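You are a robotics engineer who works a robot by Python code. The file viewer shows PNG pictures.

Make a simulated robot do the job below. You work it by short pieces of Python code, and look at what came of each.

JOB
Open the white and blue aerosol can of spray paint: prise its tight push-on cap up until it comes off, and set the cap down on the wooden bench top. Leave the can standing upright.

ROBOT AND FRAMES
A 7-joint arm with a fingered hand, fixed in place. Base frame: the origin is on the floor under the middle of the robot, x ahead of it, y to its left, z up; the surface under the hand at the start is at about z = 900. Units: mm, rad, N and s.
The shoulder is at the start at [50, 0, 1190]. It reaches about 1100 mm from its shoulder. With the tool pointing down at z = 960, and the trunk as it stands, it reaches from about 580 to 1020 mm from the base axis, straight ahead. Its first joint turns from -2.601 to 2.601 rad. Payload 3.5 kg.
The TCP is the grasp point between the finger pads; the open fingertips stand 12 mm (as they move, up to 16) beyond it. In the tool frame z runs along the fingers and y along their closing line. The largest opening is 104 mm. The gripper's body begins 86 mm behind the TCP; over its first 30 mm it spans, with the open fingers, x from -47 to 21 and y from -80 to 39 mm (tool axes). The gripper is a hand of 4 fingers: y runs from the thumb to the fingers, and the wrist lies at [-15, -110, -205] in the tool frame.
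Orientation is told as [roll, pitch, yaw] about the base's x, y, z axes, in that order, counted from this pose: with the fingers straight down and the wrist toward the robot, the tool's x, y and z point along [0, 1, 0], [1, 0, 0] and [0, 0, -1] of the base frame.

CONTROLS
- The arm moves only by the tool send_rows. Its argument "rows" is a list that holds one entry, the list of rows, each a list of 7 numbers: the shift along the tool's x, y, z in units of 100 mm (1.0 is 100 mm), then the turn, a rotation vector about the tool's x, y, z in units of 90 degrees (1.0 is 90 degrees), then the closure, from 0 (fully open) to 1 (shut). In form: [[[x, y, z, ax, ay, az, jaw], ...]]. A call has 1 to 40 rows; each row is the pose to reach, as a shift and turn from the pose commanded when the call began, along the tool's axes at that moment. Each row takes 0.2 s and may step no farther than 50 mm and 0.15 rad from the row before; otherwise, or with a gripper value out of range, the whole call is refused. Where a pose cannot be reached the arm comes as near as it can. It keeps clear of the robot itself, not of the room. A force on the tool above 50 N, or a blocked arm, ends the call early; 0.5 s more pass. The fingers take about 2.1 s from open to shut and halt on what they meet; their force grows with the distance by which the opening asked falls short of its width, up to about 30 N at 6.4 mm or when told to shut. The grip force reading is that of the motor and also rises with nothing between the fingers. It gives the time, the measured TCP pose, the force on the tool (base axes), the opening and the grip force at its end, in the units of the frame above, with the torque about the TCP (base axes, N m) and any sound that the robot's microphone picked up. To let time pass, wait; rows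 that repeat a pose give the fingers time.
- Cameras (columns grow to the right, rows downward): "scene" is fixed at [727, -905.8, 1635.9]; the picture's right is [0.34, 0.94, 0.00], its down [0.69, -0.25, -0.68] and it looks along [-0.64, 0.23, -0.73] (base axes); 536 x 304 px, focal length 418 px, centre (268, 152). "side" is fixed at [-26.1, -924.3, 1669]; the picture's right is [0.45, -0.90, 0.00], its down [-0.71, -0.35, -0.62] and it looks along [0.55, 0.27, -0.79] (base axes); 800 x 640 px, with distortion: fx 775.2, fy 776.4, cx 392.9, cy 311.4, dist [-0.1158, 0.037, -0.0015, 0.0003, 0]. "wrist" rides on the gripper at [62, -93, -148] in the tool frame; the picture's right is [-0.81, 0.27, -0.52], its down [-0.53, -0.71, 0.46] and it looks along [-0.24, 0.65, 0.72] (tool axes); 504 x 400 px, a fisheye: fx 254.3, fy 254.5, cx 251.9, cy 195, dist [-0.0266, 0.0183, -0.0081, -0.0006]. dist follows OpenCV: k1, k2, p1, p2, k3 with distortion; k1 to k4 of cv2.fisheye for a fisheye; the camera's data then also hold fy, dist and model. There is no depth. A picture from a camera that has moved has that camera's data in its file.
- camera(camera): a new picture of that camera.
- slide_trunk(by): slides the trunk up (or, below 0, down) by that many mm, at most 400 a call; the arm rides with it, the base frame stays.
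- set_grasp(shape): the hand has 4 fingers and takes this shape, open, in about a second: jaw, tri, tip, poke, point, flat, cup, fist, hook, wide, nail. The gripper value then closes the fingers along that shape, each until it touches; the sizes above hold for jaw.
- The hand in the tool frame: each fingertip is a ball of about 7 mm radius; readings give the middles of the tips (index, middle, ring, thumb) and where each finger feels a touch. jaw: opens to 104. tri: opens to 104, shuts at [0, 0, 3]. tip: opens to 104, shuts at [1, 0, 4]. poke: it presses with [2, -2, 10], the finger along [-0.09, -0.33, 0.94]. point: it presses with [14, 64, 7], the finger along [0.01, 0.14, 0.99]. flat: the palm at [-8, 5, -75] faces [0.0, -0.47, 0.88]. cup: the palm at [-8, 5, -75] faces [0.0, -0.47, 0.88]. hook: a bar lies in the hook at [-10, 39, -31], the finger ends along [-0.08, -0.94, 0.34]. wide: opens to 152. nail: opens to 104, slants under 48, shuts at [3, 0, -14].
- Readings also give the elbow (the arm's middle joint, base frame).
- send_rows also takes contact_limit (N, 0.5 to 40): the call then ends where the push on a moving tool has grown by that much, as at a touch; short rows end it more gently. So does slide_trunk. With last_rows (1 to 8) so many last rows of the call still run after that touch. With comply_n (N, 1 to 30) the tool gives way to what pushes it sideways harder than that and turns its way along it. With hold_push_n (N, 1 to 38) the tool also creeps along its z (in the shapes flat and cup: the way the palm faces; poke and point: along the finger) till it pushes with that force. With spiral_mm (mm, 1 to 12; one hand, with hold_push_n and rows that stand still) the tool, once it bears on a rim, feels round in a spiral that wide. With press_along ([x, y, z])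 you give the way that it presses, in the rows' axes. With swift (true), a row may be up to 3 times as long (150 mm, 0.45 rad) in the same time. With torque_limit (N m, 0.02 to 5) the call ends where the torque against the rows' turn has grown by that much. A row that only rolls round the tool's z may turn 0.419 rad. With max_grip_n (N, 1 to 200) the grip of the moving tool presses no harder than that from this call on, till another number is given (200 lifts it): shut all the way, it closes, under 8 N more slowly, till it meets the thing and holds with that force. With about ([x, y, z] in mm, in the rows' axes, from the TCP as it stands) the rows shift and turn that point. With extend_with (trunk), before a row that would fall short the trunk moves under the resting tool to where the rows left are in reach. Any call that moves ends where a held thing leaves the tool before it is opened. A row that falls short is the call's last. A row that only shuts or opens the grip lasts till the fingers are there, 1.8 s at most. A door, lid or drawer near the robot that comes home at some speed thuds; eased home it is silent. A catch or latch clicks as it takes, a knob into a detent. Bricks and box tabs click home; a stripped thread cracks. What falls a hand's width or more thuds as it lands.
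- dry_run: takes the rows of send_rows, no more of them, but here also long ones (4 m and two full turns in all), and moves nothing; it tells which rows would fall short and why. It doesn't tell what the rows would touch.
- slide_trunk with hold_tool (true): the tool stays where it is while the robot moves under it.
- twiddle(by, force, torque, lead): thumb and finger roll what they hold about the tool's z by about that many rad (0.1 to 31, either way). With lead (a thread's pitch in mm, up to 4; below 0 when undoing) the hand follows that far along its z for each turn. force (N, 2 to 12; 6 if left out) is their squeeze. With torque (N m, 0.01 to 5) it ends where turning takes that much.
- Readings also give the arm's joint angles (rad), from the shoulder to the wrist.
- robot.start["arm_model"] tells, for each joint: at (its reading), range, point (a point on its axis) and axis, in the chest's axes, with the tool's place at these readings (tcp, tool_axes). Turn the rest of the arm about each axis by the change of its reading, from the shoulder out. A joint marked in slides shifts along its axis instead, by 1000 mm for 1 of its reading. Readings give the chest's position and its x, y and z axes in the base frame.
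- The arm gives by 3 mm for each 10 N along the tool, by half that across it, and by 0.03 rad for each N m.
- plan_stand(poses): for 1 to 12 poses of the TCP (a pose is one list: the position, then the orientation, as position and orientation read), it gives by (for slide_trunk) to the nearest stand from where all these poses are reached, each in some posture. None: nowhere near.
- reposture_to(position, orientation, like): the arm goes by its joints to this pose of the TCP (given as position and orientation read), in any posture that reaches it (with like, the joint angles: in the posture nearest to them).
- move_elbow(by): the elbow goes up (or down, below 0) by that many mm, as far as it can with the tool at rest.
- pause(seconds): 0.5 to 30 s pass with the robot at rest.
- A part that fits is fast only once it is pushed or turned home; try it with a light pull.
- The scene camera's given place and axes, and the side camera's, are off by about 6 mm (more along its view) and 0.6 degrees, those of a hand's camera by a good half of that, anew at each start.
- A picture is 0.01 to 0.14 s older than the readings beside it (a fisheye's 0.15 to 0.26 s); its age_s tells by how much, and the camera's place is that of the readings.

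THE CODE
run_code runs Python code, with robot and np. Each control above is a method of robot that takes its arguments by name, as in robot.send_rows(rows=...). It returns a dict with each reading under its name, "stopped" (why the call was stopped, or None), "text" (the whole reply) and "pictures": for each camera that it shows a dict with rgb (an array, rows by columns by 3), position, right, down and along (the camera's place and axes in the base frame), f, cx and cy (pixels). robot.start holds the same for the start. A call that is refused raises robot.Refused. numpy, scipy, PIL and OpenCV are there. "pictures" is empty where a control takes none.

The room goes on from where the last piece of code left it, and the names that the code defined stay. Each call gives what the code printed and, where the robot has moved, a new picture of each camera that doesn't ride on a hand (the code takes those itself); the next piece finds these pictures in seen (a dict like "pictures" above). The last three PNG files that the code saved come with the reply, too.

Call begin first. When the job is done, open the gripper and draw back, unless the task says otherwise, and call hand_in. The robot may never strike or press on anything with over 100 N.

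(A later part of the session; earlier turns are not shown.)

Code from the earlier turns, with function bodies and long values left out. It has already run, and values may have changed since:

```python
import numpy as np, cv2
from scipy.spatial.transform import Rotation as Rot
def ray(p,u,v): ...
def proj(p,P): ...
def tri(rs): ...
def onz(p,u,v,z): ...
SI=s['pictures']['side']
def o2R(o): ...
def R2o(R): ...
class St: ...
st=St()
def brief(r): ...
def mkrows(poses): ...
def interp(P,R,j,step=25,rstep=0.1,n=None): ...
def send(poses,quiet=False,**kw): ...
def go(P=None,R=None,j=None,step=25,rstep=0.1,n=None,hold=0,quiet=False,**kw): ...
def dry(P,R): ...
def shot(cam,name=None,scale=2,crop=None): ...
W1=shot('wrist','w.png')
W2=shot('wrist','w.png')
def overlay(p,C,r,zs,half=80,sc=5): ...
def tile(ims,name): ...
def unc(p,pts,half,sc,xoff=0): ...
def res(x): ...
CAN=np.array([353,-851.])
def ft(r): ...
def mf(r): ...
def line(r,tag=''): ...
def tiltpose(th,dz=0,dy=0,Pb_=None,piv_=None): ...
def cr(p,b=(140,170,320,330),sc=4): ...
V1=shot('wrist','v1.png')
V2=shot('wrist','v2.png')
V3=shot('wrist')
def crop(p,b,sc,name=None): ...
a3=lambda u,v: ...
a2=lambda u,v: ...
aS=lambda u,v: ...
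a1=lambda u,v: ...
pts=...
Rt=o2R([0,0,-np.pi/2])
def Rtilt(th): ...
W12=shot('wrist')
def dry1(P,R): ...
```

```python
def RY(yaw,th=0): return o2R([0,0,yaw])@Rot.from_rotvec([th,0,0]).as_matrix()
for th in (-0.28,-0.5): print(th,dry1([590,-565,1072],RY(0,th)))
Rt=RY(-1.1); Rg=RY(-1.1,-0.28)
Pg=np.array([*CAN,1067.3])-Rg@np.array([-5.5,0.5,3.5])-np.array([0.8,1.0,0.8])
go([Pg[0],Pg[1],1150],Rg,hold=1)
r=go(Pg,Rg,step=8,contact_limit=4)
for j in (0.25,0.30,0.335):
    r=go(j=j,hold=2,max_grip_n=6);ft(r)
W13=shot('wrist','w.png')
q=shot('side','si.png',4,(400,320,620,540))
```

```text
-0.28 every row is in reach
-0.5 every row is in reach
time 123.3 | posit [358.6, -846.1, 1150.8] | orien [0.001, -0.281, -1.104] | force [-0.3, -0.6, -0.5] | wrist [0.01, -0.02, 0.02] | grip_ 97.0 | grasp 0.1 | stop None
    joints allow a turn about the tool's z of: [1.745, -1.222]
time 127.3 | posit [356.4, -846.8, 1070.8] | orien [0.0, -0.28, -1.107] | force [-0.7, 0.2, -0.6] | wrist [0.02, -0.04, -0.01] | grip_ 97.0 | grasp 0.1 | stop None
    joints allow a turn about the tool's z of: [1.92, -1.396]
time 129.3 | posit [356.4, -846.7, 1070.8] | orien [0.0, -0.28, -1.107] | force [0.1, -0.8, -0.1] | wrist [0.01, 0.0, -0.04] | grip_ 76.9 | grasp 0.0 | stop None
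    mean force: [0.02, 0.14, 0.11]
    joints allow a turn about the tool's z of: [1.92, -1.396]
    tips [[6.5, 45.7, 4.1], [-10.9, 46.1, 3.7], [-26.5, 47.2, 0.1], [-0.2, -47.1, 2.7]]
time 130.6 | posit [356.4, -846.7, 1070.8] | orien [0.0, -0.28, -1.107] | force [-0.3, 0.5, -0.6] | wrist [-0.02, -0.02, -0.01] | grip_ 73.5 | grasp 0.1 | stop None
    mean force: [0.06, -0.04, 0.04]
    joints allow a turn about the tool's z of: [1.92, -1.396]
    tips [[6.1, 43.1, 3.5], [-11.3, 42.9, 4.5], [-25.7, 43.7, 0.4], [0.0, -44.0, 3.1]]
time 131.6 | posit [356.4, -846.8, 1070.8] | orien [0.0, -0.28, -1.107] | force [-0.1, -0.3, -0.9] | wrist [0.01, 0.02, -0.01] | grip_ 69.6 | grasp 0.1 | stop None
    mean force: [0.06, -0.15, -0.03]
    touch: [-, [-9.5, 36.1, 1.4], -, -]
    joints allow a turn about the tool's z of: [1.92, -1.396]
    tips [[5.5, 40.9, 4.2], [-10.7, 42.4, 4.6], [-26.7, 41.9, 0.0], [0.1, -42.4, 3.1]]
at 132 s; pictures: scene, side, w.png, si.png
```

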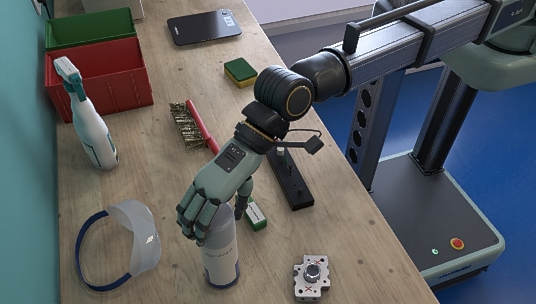

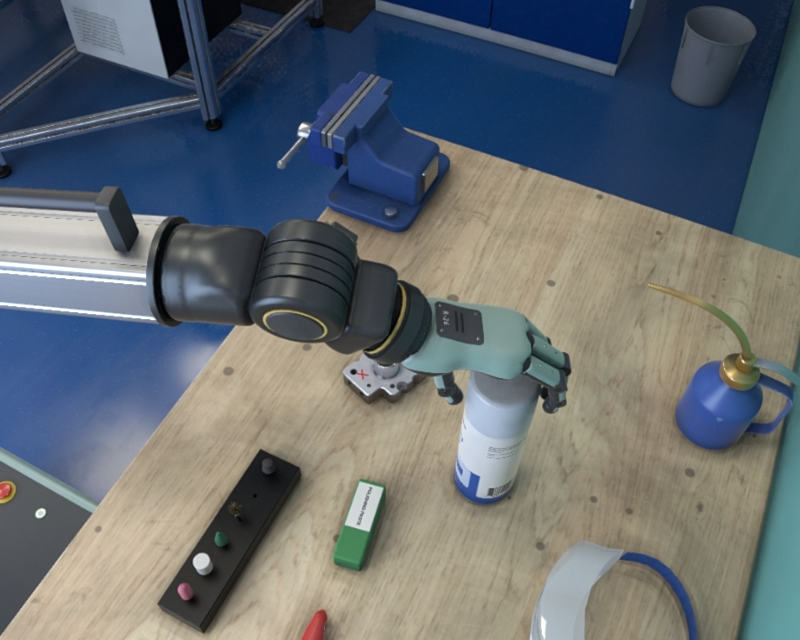

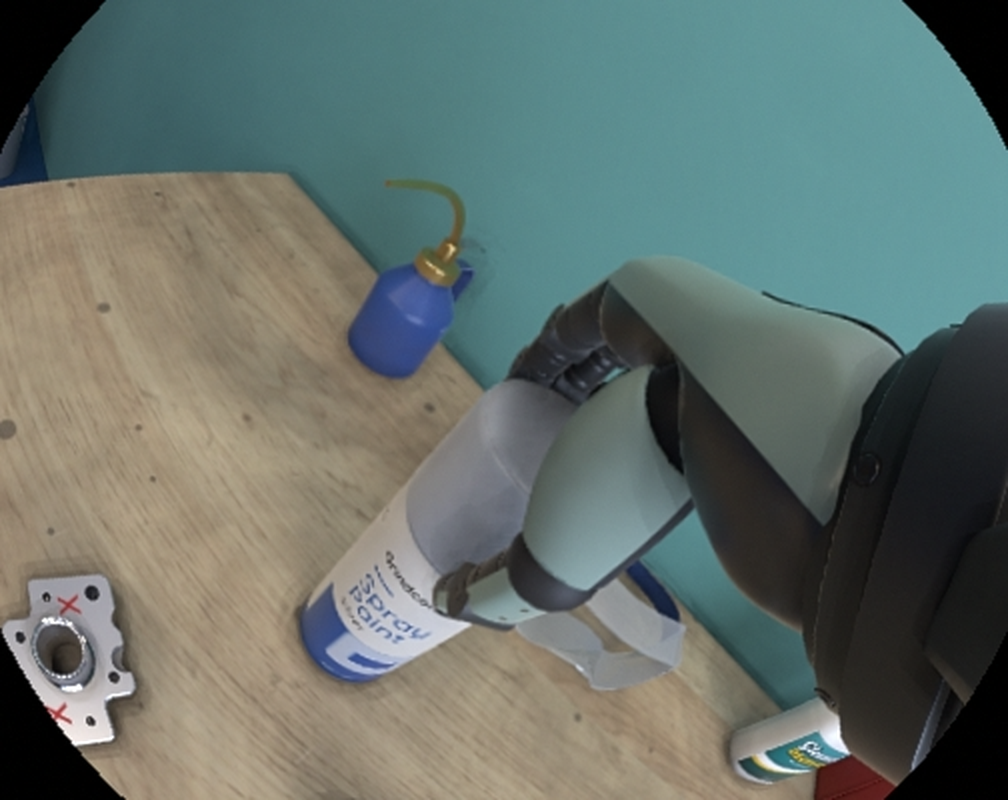

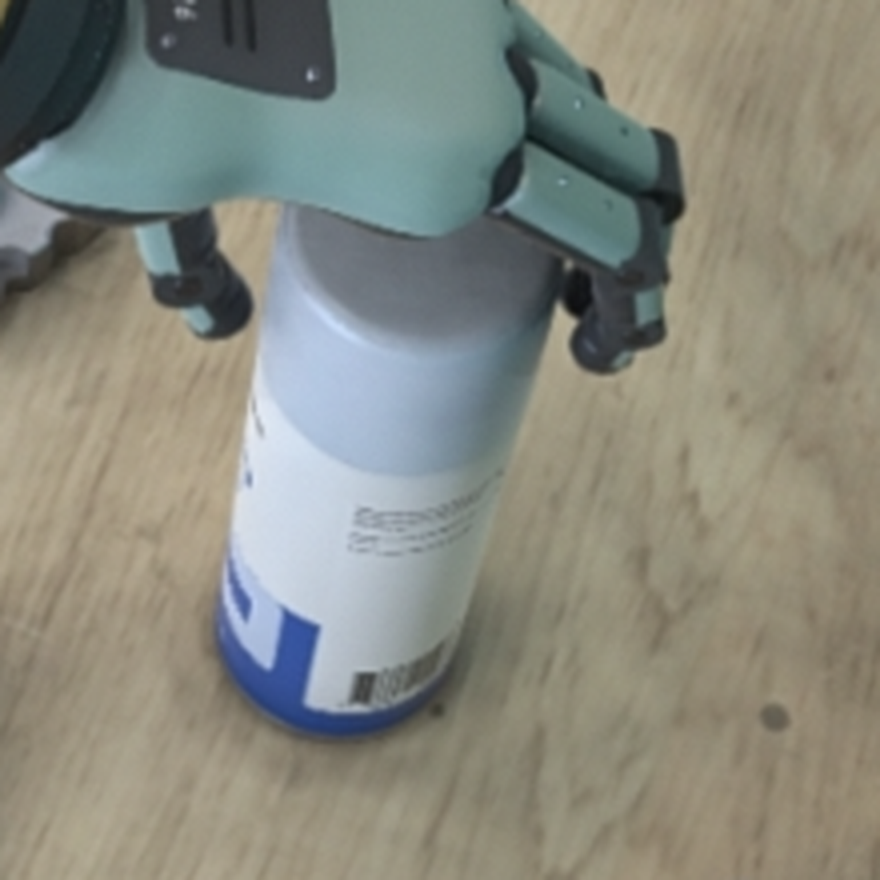

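```python
go(st.p+Rt[:,1]*1.0,hold=1,quiet=True)
r=go(j=0.45,hold=4,max_grip_n=6,quiet=True);line(r)
r=go(j=1.0,hold=4,max_grip_n=200,quiet=True);line(r)
print(r['text'])
Pgr=np.array(r['position']);Rgr=o2R(r['orientation']); Pgc=st.p.copy()
r=go(st.p+[0,0,30],step=6,hold=3,quiet=True);line(r)
W14=shot('wrist')
tile([cr(W13,(130,170,320,350)),cr(W14,(130,170,320,350))],'w.png')
```

```text
p [356.9, -847.1, 1070.9] o [0.002, -0.279, -1.105] F(t) [-0.2  0.4  0.1] T(t) [ 0.08  0.03 -0.01] w 63.4 g 6.8  
 p [356.9, -846.5, 1070.8] o [0.003, -0.272, -1.108] F(t) [ 0.2 -0.6  0.7] T(t) [0.26 0.04 0.02] w 51.5 g 29.7  
time: 135.0
position: [356.9, -846.5, 1070.8]
orientation: [0.003, -0.272, -1.108]
force: [-0.6, 0.3, 2.7]
mean force: [-0.1, 0.57, 0.73]
wrist_torque: [0.25, 0.08, -0.02]
grip_width: 51.5
grasp_force: 29.7
shape: jaw
fingertips: [[5.6, 34.5, 4.5], [-11.9, 39.0, 4.0], [-28.5, 32.9, 0.3], [0.8, -36.9, 3.1]]
touch: [[3.8, 31.7, 3.6], [-11.1, 33.9, 3.3], [-25.1, 30.3, -0.5], [0.1, -32.6, 4.0]]
joint angles: [1.269, 1.637, 0.176, 0.169, 0.194, -0.735, -0.243]
elbow: [241.4, -615.1, 1233.0]
joints allow a turn about the tool's z of: [1.92, -1.396]
trunk travel left (down, up): [-675.0, 35.0]
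chest position: [-0.6, -0.3, 1189.4]
chest axes: [[1.0, 0.0, 0.0009], [0.0, 1.0, 0.0006], [-0.0009, -0.0006, 1.0]]
 p [358.0, -846.9, 1101.1] o [0.003, -0.279, -1.108] F(t) [-0. -0. -4.] T(t) [0.05 0.01 0.  ] w 50.2 g 30.2
at 137 s; pictures: scene, side, w.png
```

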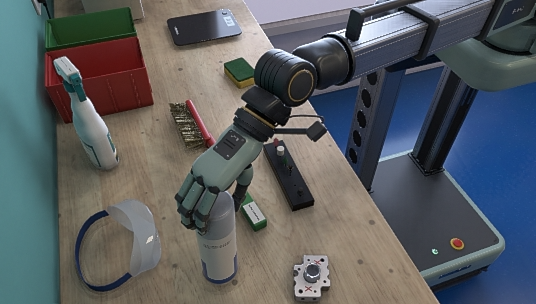

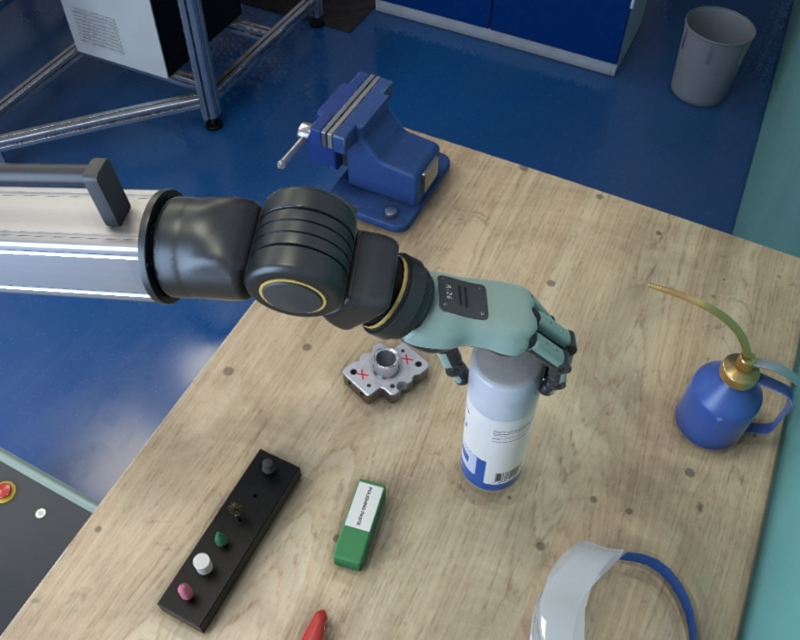

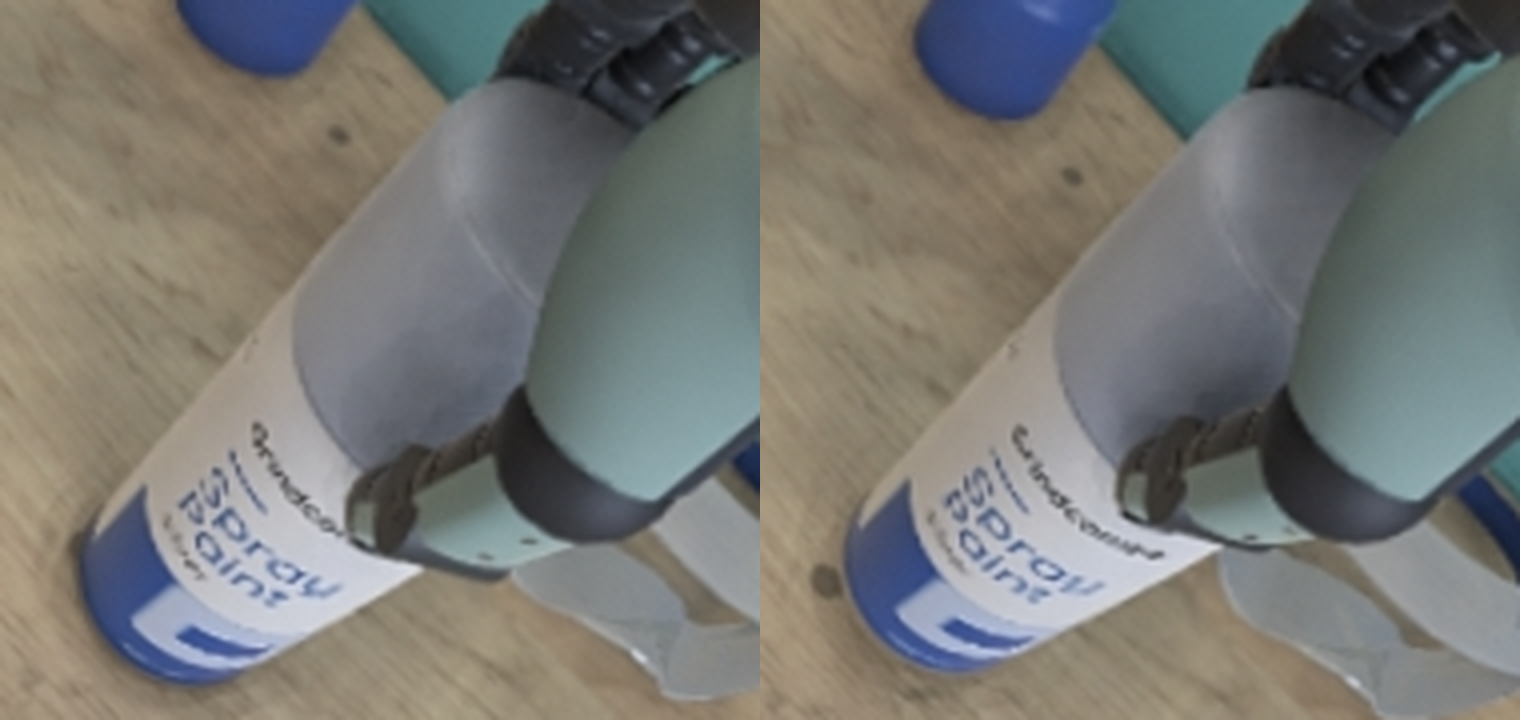

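```python
go(st.p+[0,0,20],RY(-1.1,-0.25),step=10,quiet=True)
z=st.p[2]
go([530,-770,z],RY(-0.7,-0.25),step=15,rstep=0.05)
go([570,-562,z-20],RY(0,-0.25),step=15,rstep=0.05,hold=2)
Rt=RY(0)
W15=shot('wrist','w.png')
```

```text
time 141.5 | posit [529.1, -768.5, 1122.0] | orien [0.004, -0.249, -0.706] | force [-0.3, 0.1, -3.4] | wrist [0.02, -0.02, 0.01] | grip_ 49.8 | grasp 30.5 | stop None
    touch: [[3.9, 31.1, 3.4], [-10.4, 33.5, 3.7], [-23.6, 30.1, 0.6], [-0.6, -32.6, 4.1]]
    joints allow a turn about the tool's z of: [1.92, -1.047]
time 145.3 | posit [571.4, -561.2, 1100.2] | orien [0.005, -0.251, -0.003] | force [-0.2, -0.1, -4.6] | wrist [0.03, -0.02, -0.04] | grip_ 49.8 | grasp 30.5 | stop None
    mean force: [0.13, -0.02, -4.11]
    touch: [[4.6, 30.7, 3.1], [-10.7, 34.1, 3.5], [-23.9, 29.9, -0.1], [-2.2, -33.3, 4.3]]
    joints allow a turn about the tool's z of: [3.142, -1.396]
at 145 s; pictures: scene, side, w.png
```

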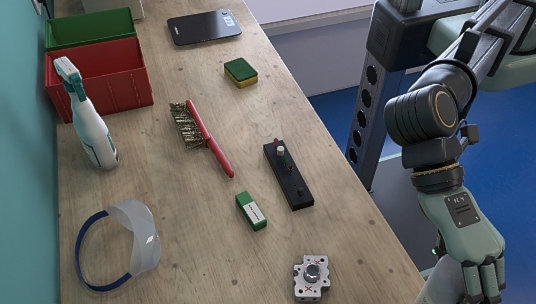

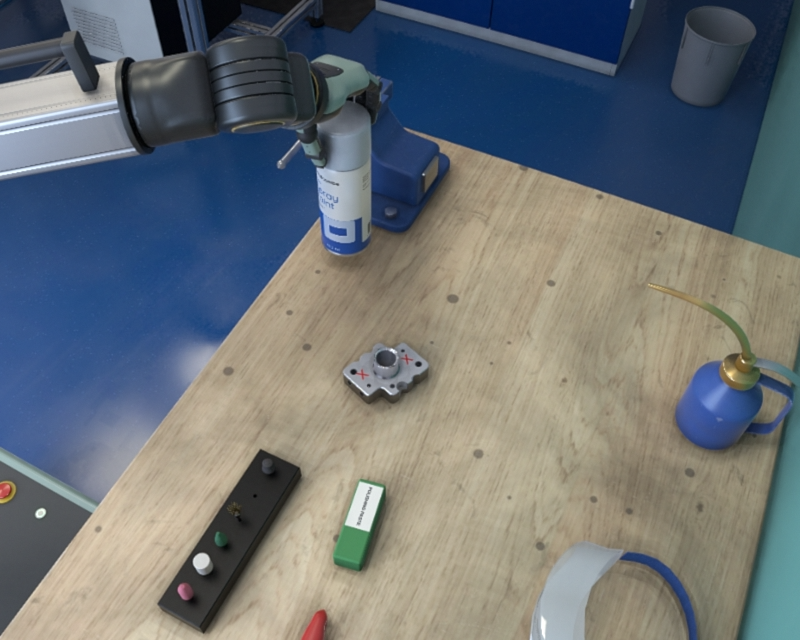

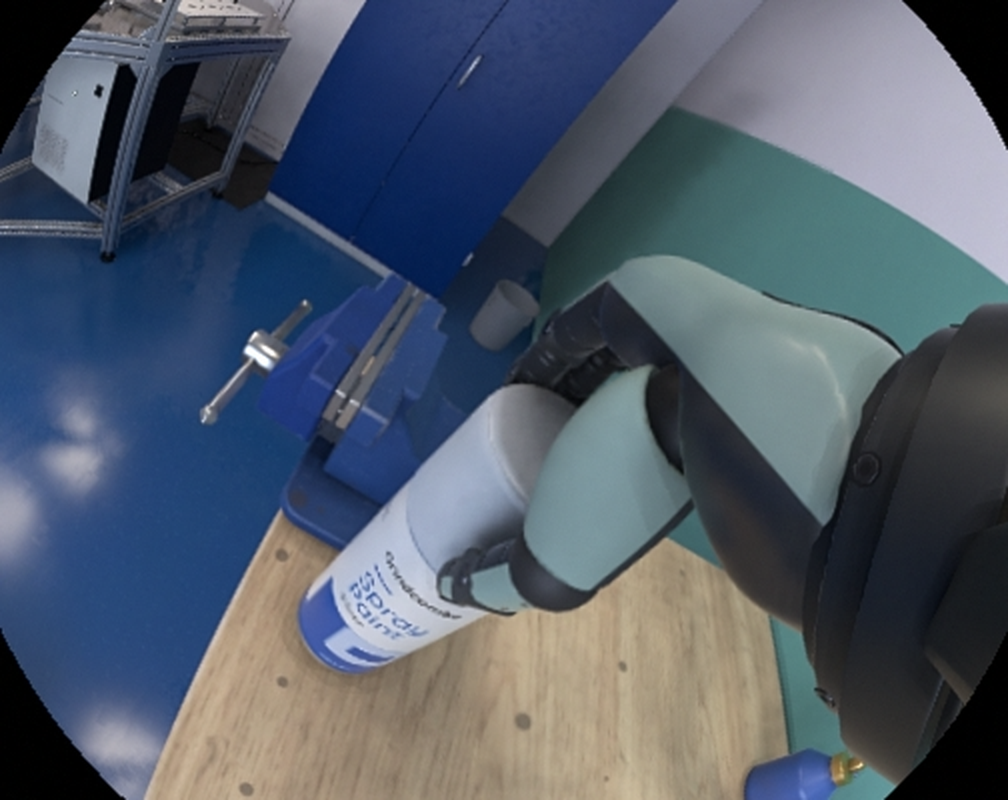

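```python
go([572,-566,1076],step=8,quiet=True)
for z in (1073,1071.5,1070,1069,1068,1067,1066):
    r=go([572,-566,z],hold=3,quiet=True); F=line(r,z)
    if F[2]>-1.5: break
zb=z
r=go([572,-566,zb+4],hold=3,quiet=True);line(r)
r=go([590,-566,zb+4],step=3,quiet=True,contact_limit=2.5);line(r)
if not r['stopped']:
  for x in np.arange(592,612,2.):
    r=go([x,-566,zb+4],hold=3,quiet=True);F=line(r,x)
    if F[0]<-1.0: break
W16=shot('wrist','w.png')
```

```text
1073 p [574.6, -563.9, 1075.5] o [0.005, -0.251, -0.005] F(t) [ 0.1 -0.1 -4.2] T(t) [-0.01 -0.02 -0.01] w 49.8 g 30.0  
1071.5 p [573.5, -564.2, 1073.8] o [0.005, -0.251, -0.005] F(t) [ 0.2 -0.4 -4.1] T(t) [-0.02  0.04  0.03] w 49.8 g 30.4  
1070 p [574.5, -564.3, 1071.2] o [0.005, -0.251, -0.005] F(t) [-0.  -0.3 -3.9] T(t) [ 0.01  0.04 -0.03] w 49.8 g 29.9  
1069 p [574.0, -563.1, 1070.1] o [0.003, -0.251, -0.005] F(t) [ 0.3  0.3 -2.4] T(t) [ 0.04  0.02 -0.02] w 49.8 g 30.0  
1068 p [573.8, -562.6, 1069.9] o [0.003, -0.251, -0.003] F(t) [-0.4  0.9  1.1] T(t) [ 0.01  0.   -0.02] w 50.4 g 30.3  
 p [575.0, -564.8, 1073.4] o [0.005, -0.251, -0.005] F(t) [ 0.1  0.  -4. ] T(t) [-0.01  0.04  0.  ] w 50.0 g 29.7  
 p [590.3, -565.3, 1073.3] o [0.005, -0.251, -0.005] F(t) [ 0.2  0.  -3.5] T(t) [-0.01  0.04  0.02] w 49.9 g 30.3  
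592.0 p [593.3, -563.5, 1072.5] o [0.005, -0.251, -0.005] F(t) [-0.2 -0.  -3.9] T(t) [ 0.    0.04 -0.01] w 49.9 g 29.6  
594.0 p [594.6, -565.3, 1072.8] o [0.005, -0.251, -0.005] F(t) [ 0.1  0.3 -4.3] T(t) [ 0.    0.02 -0.02] w 49.9 g 30.3  
596.0 p [597.6, -564.6, 1074.0] o [0.005, -0.251, -0.005] F(t) [-0.1  0.2 -4. ] T(t) [ 0.01  0.02 -0.01] w 49.9 g 29.8  
598.0 p [601.4, -564.2, 1074.3] o [0.003, -0.248, -0.005] F(t) [-0.1 -0.  -4.2] T(t) [0.03 0.04 0.04] w 49.9 g 29.7  
600.0 p [599.9, -563.6, 1074.9] o [0.004, -0.243, -0.007] F(t) [-0.3 -0.8 -3.8] T(t) [0.21 0.04 0.01] w 49.9 g 29.8  
602.0 p [603.4, -563.0, 1074.5] o [0.002, -0.241, -0.004] F(t) [ 0.  -1.6 -3.4] T(t) [0.25 0.01 0.01] w 49.5 g 29.9
at 159 s; pictures: scene, side, w.png
```

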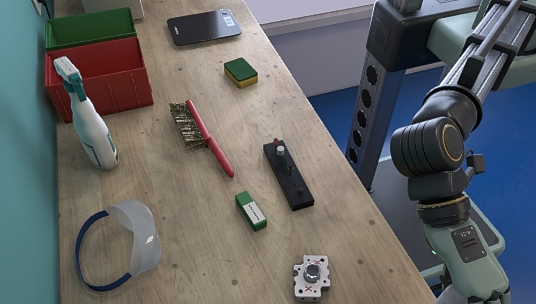

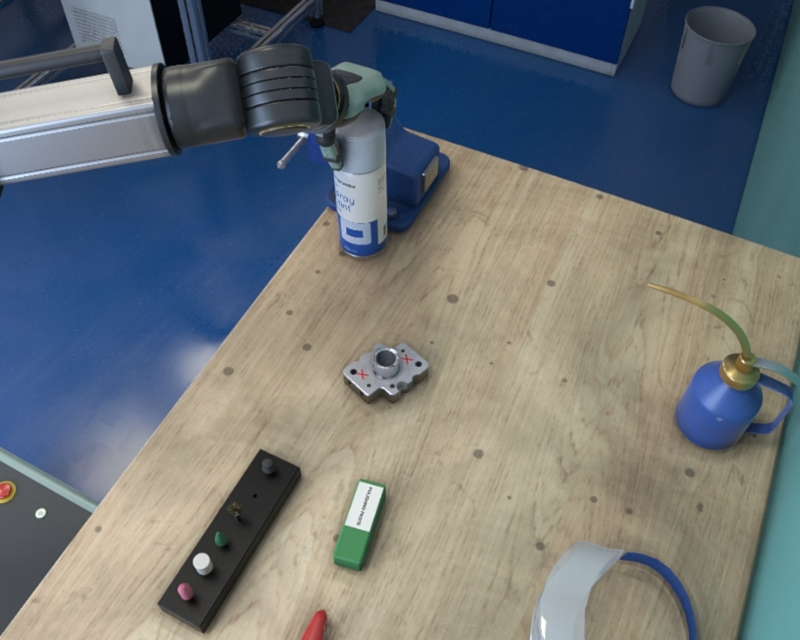

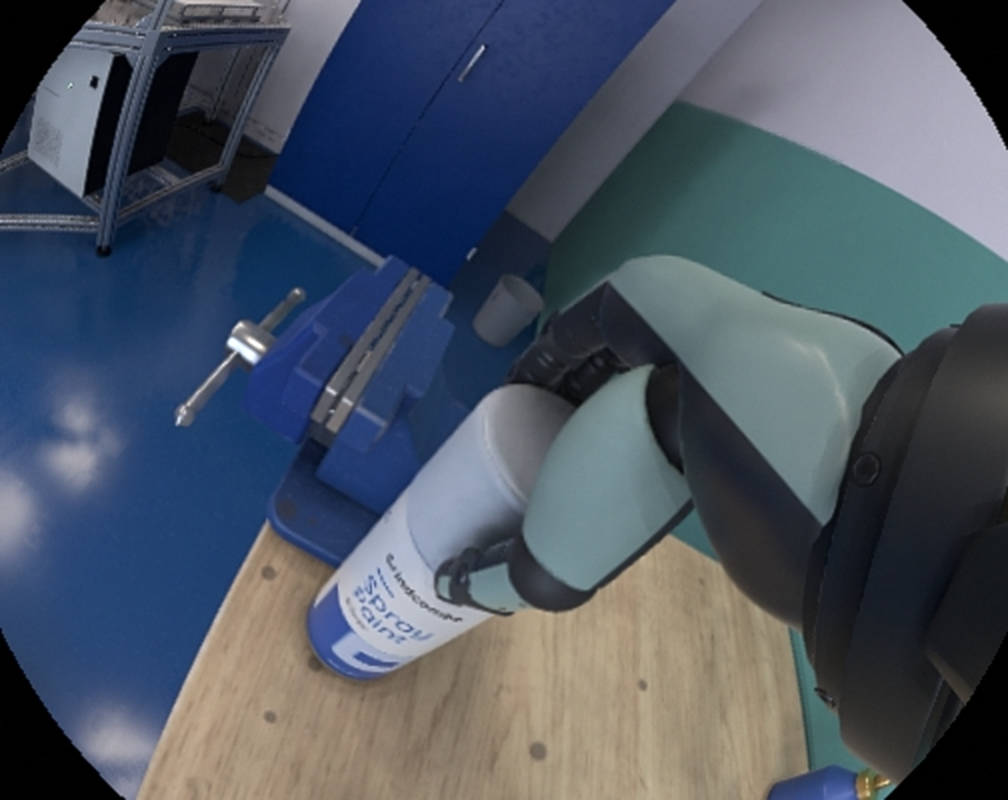

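```python
Tprev=0; zc=1071.5
for th in (-0.27,-0.29,-0.31,-0.33,-0.35,-0.37,-0.39):
    r=go([600,-566,zc],RY(0,th),hold=3,quiet=True); F=line(r,(th,zc))
    T=(Rt.T@np.array(r['wrist_torque']))[0]
    if r['stopped'] or T<Tprev-0.2 or T>1.7: break
    if F[2]>-4.5: zc+=0.5
    Tprev=T
print(r['text'])
W17=shot('wrist')
B=(130,170,320,350)
tile([cr(W16,B),cr(W17,B)],'w.png')
q=shot('side','si.png',5,(280,80,460,280))
```

```text
(-0.27, 1071.5) p [602.6, -564.0, 1073.7] o [-0.001, -0.272, -0.002] F(t) [ 0.3 -0.1 -0.2] T(t) [-0.02 -0.01  0.01] w 49.5 g 29.5  ['heard: pop']
(-0.29, 1072.0) p [602.3, -564.4, 1073.9] o [0.003, -0.293, -0.004] F(t) [0.1 0.4 0.1] T(t) [ 0.03  0.04 -0.02] w 49.5 g 30.2  
(-0.31, 1072.5) p [601.3, -564.7, 1074.5] o [-0.001, -0.309, 0.0] F(t) [-0.4  0.1 -0.1] T(t) [ 0.   -0.02 -0.01] w 49.5 g 30.0  
(-0.33, 1073.0) p [600.5, -563.3, 1075.3] o [-0.002, -0.33, -0.001] F(t) [ 0.2  0.3 -0.1] T(t) [0. 0. 0.] w 49.5 g 30.3  
(-0.35, 1073.5) p [601.1, -563.4, 1075.7] o [0.003, -0.35, -0.005] F(t) [-0.  -0.5  0.4] T(t) [0.04 0.02 0.01] w 49.5 g 30.1  
(-0.37, 1074.0) p [600.7, -563.1, 1075.7] o [-0.002, -0.365, -0.001] F(t) [ 0.  -1.1  1.4] T(t) [ 0.08 -0.01 -0.01] w 49.7 g 29.9  
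(-0.39, 1074.5) p [601.5, -565.4, 1077.4] o [-0.001, -0.388, -0.002] F(t) [-0.5 -1.2  0.8] T(t) [ 0.06 -0.04  0.01] w 49.7 g 30.3  
time: 165.6
position: [601.5, -565.4, 1077.4]
orientation: [-0.001, -0.388, -0.002]
force: [-2.0, -1.3, 1.1]
mean force: [-1.15, -0.49, 0.78]
wrist_torque: [-0.04, 0.06, -0.01]
grip_width: 49.7
grasp_force: 30.3
shape: jaw
fingertips: [[5.9, 34.8, 4.1], [-9.6, 38.4, 2.3], [-27.9, 34.0, -0.7], [0.2, -37.0, 3.0]]
touch: [[3.5, 29.9, 3.4], [-10.9, 34.5, 2.1], [-24.0, 30.6, -0.8], [-1.0, -33.7, 3.6]]
joint angles: [1.0, 1.623, 0.147, 0.141, 0.934, -1.115, -1.206]
elbow: [366.0, -494.3, 1221.7]
joints allow a turn about the tool's z of: [3.491, -1.745]
trunk travel left (down, up): [-675.0, 35.0]
chest position: [-0.9, -0.9, 1188.9]
chest axes: [[1.0, 0.0, 0.0008], [0.0, 1.0, 0.0004], [-0.0008, -0.0004, 1.0]]
at 166 s; pictures: scene, side, w.png, si.png
```

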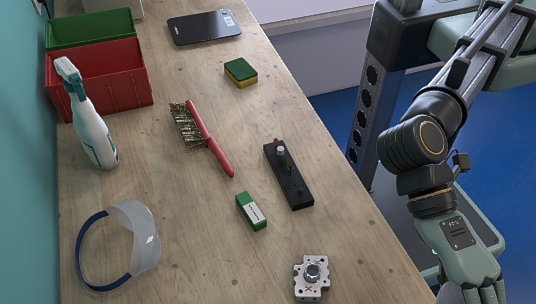

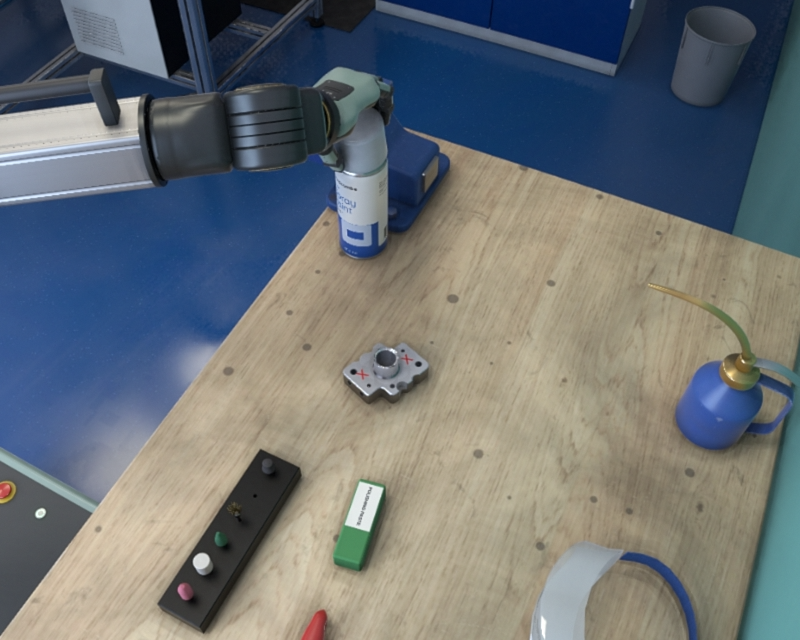

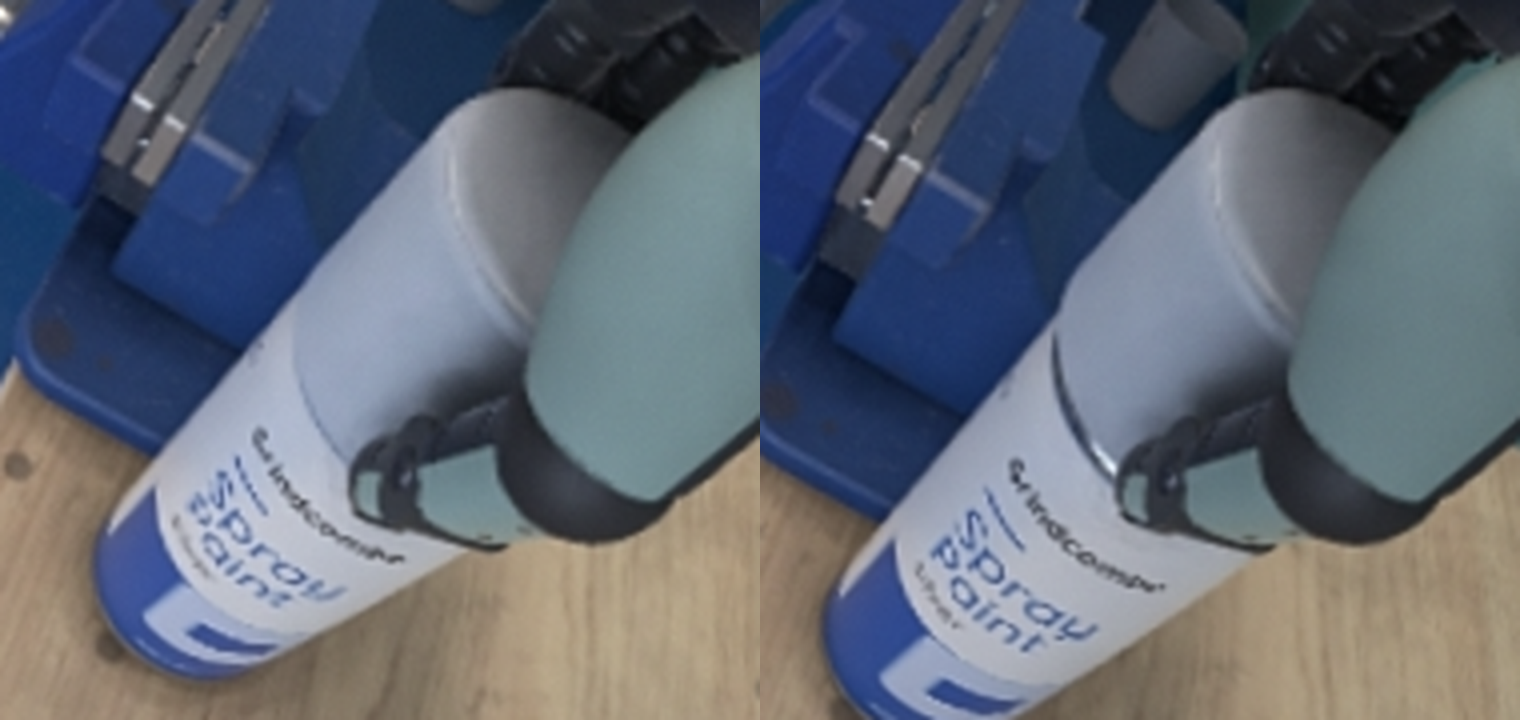

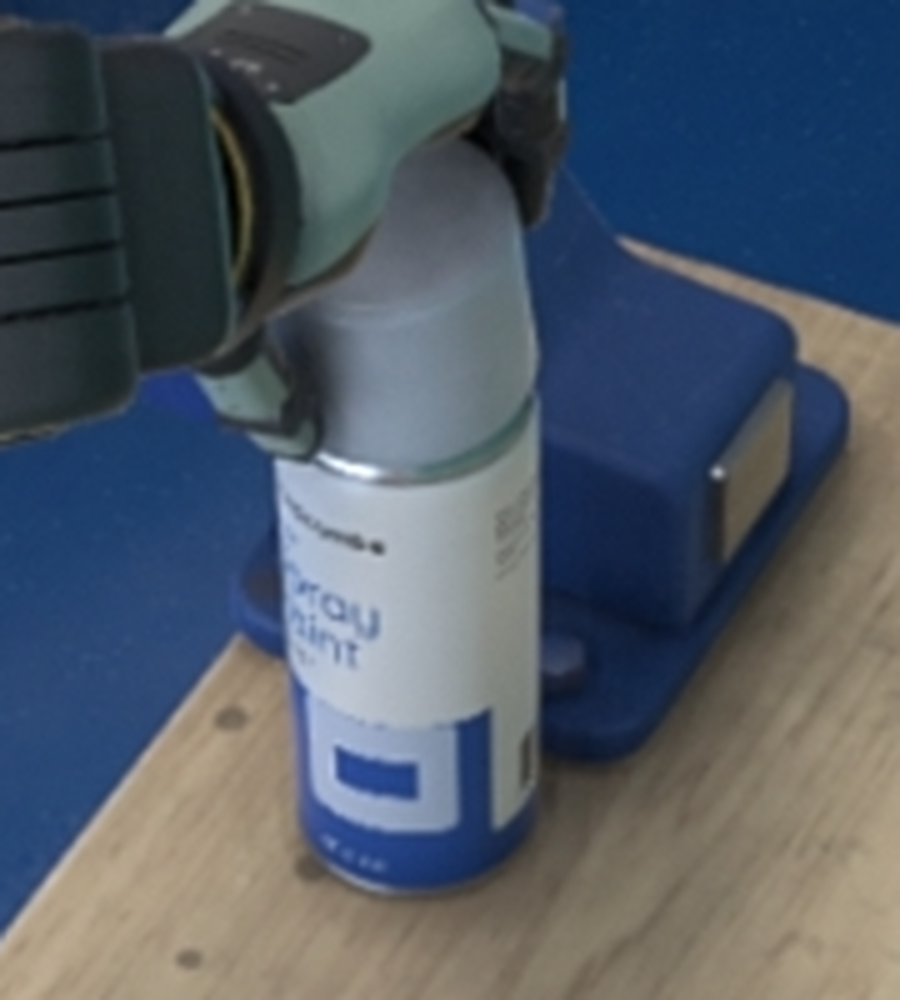

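```python
for x,z,th in ((600,1076.5,-0.35),(600,1079,-0.30),(600,1083,-0.26),(600,1090,-0.26),(600,1100,-0.26)):
    r=go([x,-566,z],RY(0,th),step=3,hold=3,quiet=True); F=line(r,(z,th))
    if F[2]<-2 or r['stopped']: break
else:
    r=go([600,-566,1150],step=6,hold=2,quiet=True);line(r)
W18=shot('wrist','w.png')
q=shot('side','si.png',4,(260,30,460,280))
```

```text
(1076.5, -0.35) p [601.0, -565.4, 1079.6] o [0.004, -0.353, -0.004] F(t) [ 0.5  0.1 -0.1] T(t) [-0.01  0.02  0.01] w 49.8 g 29.8  
(1079, -0.3) p [602.0, -566.1, 1081.7] o [0.001, -0.305, -0.003] F(t) [-0.2 -0.1  0.1] T(t) [-0.02 -0.05  0.02] w 49.5 g 30.4  
(1083, -0.26) p [601.5, -565.5, 1083.3] o [-0.001, -0.263, -0.003] F(t) [-0.1 -0.2  0.1] T(t) [-0.02  0.01  0.05] w 49.5 g 29.5  
(1090, -0.26) p [601.8, -564.1, 1090.7] o [-0.001, -0.263, -0.003] F(t) [ 0.1 -0.2  0.1] T(t) [ 0.02 -0.01  0.  ] w 49.7 g 30.2  
(1100, -0.26) p [601.7, -565.2, 1099.7] o [-0.003, -0.263, -0.003] F(t) [-0.2  0.2 -0.2] T(t) [-0.02  0.01  0.01] w 49.7 g 30.2  
 p [601.5, -565.7, 1150.0] o [-0.003, -0.263, -0.003] F(t) [0.3 0.1 0.4] T(t) [ 0.01  0.01 -0.01] w 49.7 g 29.7
at 174 s; pictures: scene, side, w.png, si.png
```

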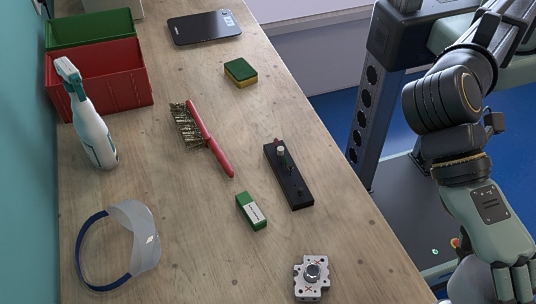

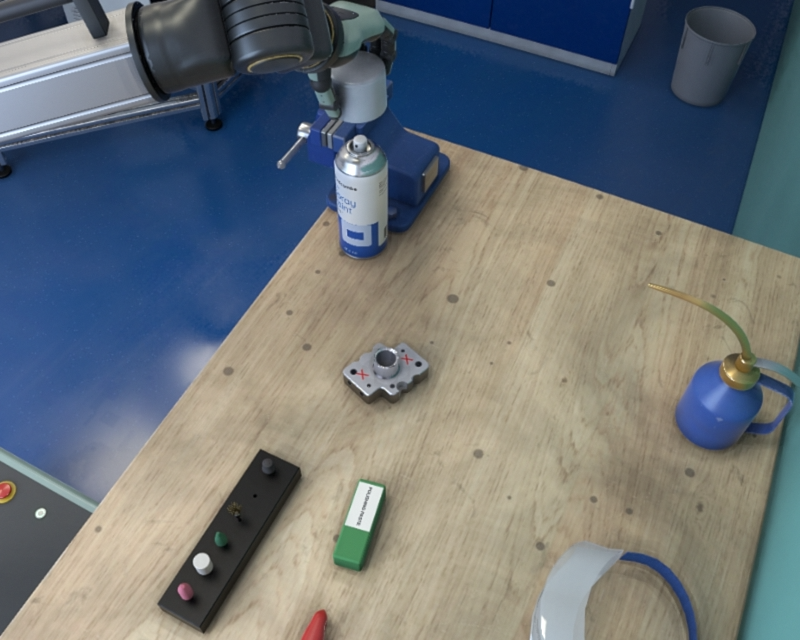

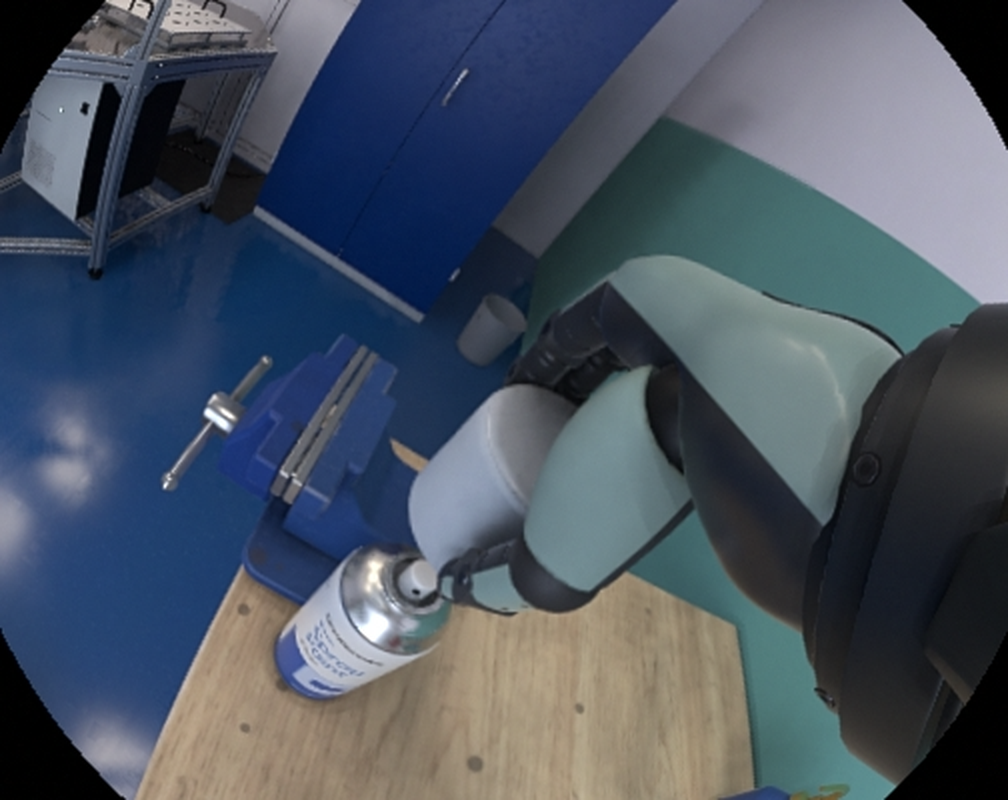

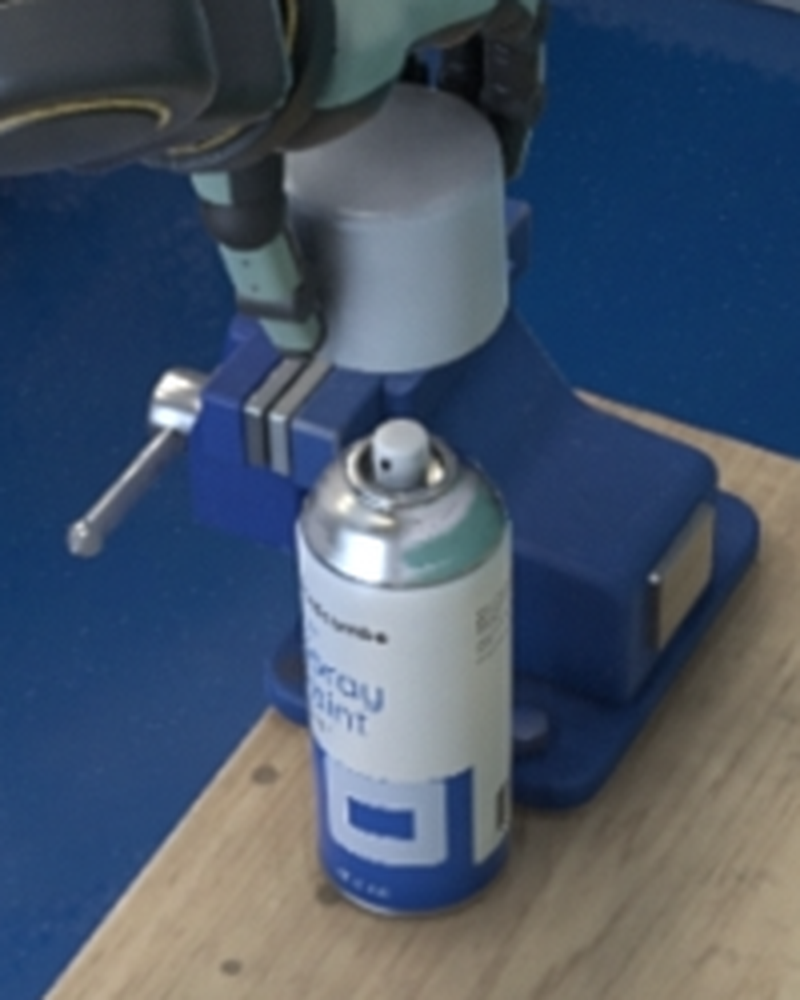

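```python
print('spout tip',tri([ray(SI,650,286),ray(W1,391/2,179/2),ray(W2,320/2,155/2)]))
go([560,-680,1160],RY(-0.5,-0.26),step=20,quiet=True)
Rt=RY(-1.05)
go([505,-830,1120],RY(-1.05,-0.26),step=20,quiet=True)
r=go([505,-830,960],step=20,hold=2)
W19=shot('wrist','w.png')
```

```text
spout tip (array([ 529.07423981, -935.97959564, 1083.38587254]), [np.float64(1.5037677074750457), np.float64(1.3994195699832848), np.float64(1.790089710584363)])
time 180.9 | posit [504.3, -830.4, 961.2] | orien [0.005, -0.262, -1.047] | force [-0.3, -0.2, 0.2] | wrist [0.01, 0.0, 0.01] | grip_ 49.3 | grasp 30.2 | stop None
    mean force: [-0.42, -0.06, -0.6]
    touch: [[4.1, 29.5, 3.2], [-11.5, 34.5, 1.8], [-24.9, 30.3, -1.0], [-1.0, -32.4, 4.8]]
    joints allow a turn about the tool's z of: [1.396, -1.047]
at 181 s; pictures: scene, side, w.png
```

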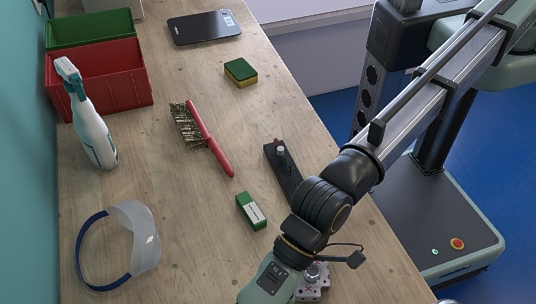

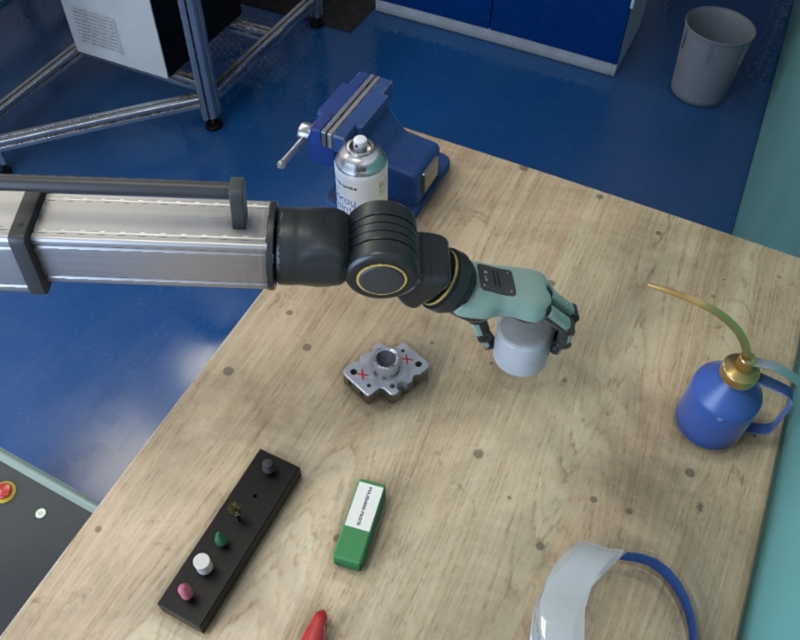

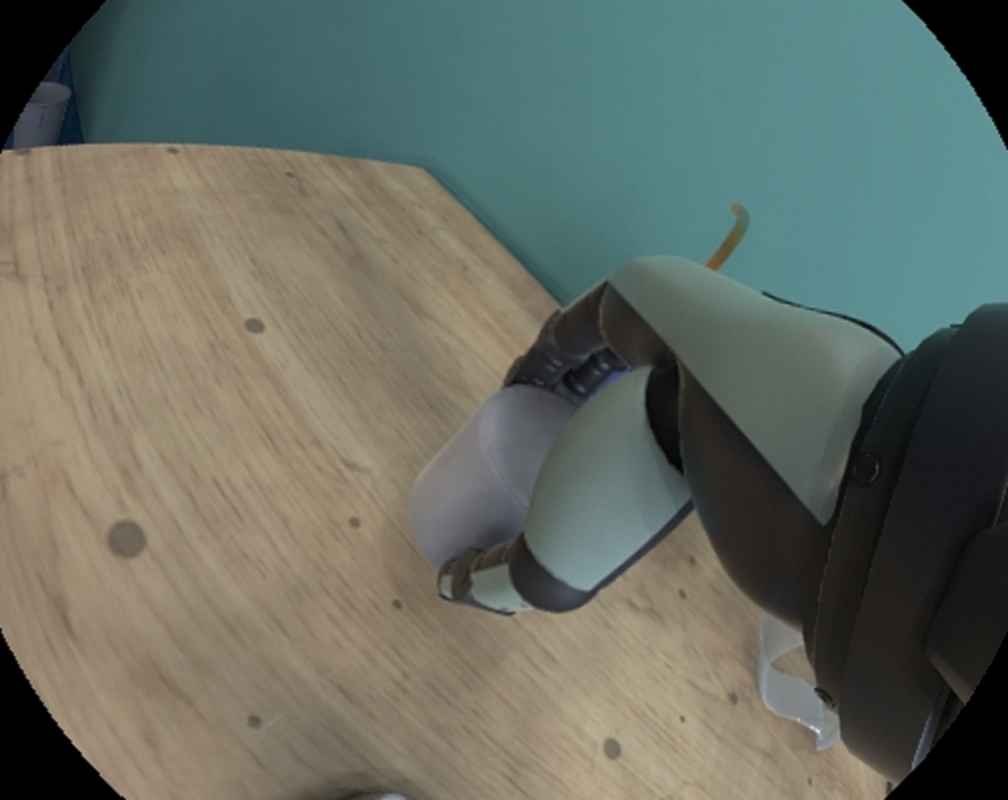

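```python
X,Y=500,-805
r=go([X,Y,934],step=6,quiet=True,contact_limit=3);line(r)
for z in np.arange(931,915,-1.5):
    r=go([X,Y,z],hold=3,quiet=True);F=line(r,z)
    if F[2]>1.0: break
print(r['text'])
W20=shot('wrist','w.png')
q=shot('side','si.png',5,(430,280,610,440))
```

```text
p [501.7, -802.4, 934.3] o [0.005, -0.262, -1.047] F(t) [ 0.2  1.5 -0.5] T(t) [ 0.02 -0.02  0.  ] w 49.0 g 30.1  
931.0 p [502.0, -802.2, 931.3] o [0.005, -0.262, -1.047] F(t) [-0.   0.3 -0.2] T(t) [-0.02 -0.01 -0.01] w 49.0 g 30.1  
929.5 p [502.9, -802.1, 930.8] o [0.005, -0.262, -1.047] F(t) [ 0.1  0.4 -0.2] T(t) [0.05 0.01 0.  ] w 49.0 g 29.6  
928.0 p [502.2, -801.9, 928.5] o [0.005, -0.262, -1.047] F(t) [-0.2  0.2 -0. ] T(t) [-0.03 -0.03  0.02] w 49.0 g 29.9  
926.5 p [502.0, -801.3, 926.9] o [0.005, -0.262, -1.047] F(t) [-0.3 -0.2 -0.3] T(t) [-0.01 -0.    0.02] w 49.0 g 30.0  
925.0 p [502.0, -802.8, 925.3] o [0.005, -0.262, -1.047] F(t) [-0.2  0.1 -0.1] T(t) [0.03 0.05 0.  ] w 49.0 g 30.3  
923.5 p [501.8, -802.4, 924.8] o [0.005, -0.26, -1.047] F(t) [0.  0.3 0.8] T(t) [-0.02 -0.01 -0.01] w 49.0 g 29.5  
922.0 p [500.3, -803.0, 925.0] o [0.005, -0.26, -1.047] F(t) [-0.   0.8  3.1] T(t) [ 0.08  0.   -0.01] w 49.2 g 29.9  
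time: 189.4
position: [500.3, -803.0, 925.0]
orientation: [0.005, -0.26, -1.047]
force: [0.9, -2.1, 2.5]
mean force: [0.39, -0.74, 3.08]
wrist_torque: [0.07, 0.04, 0.01]
grip_width: 49.2
grasp_force: 29.9
shape: jaw
fingertips: [[5.5, 33.8, 3.4], [-11.2, 37.7, 2.8], [-28.4, 34.4, 0.0], [0.0, -36.8, 2.5]]
touch: [[3.2, 30.6, 2.8], [-11.5, 33.6, 1.7], [-25.0, 30.8, -1.5], [-2.2, -32.7, 4.2]]
joint angles: [1.08, 1.447, 0.187, 0.182, 0.058, -0.543, -0.066]
elbow: [360.1, -584.3, 1110.8]
joints allow a turn about the tool's z of: [1.571, -1.222]
trunk travel left (down, up): [-675.0, 35.0]
chest position: [-0.8, -1.0, 1188.9]
chest axes: [[1.0, 0.0, 0.0007], [0.0, 1.0, 0.0005], [-0.0007, -0.0005, 1.0]]
at 189 s; pictures: scene, side, w.png, si.png
```

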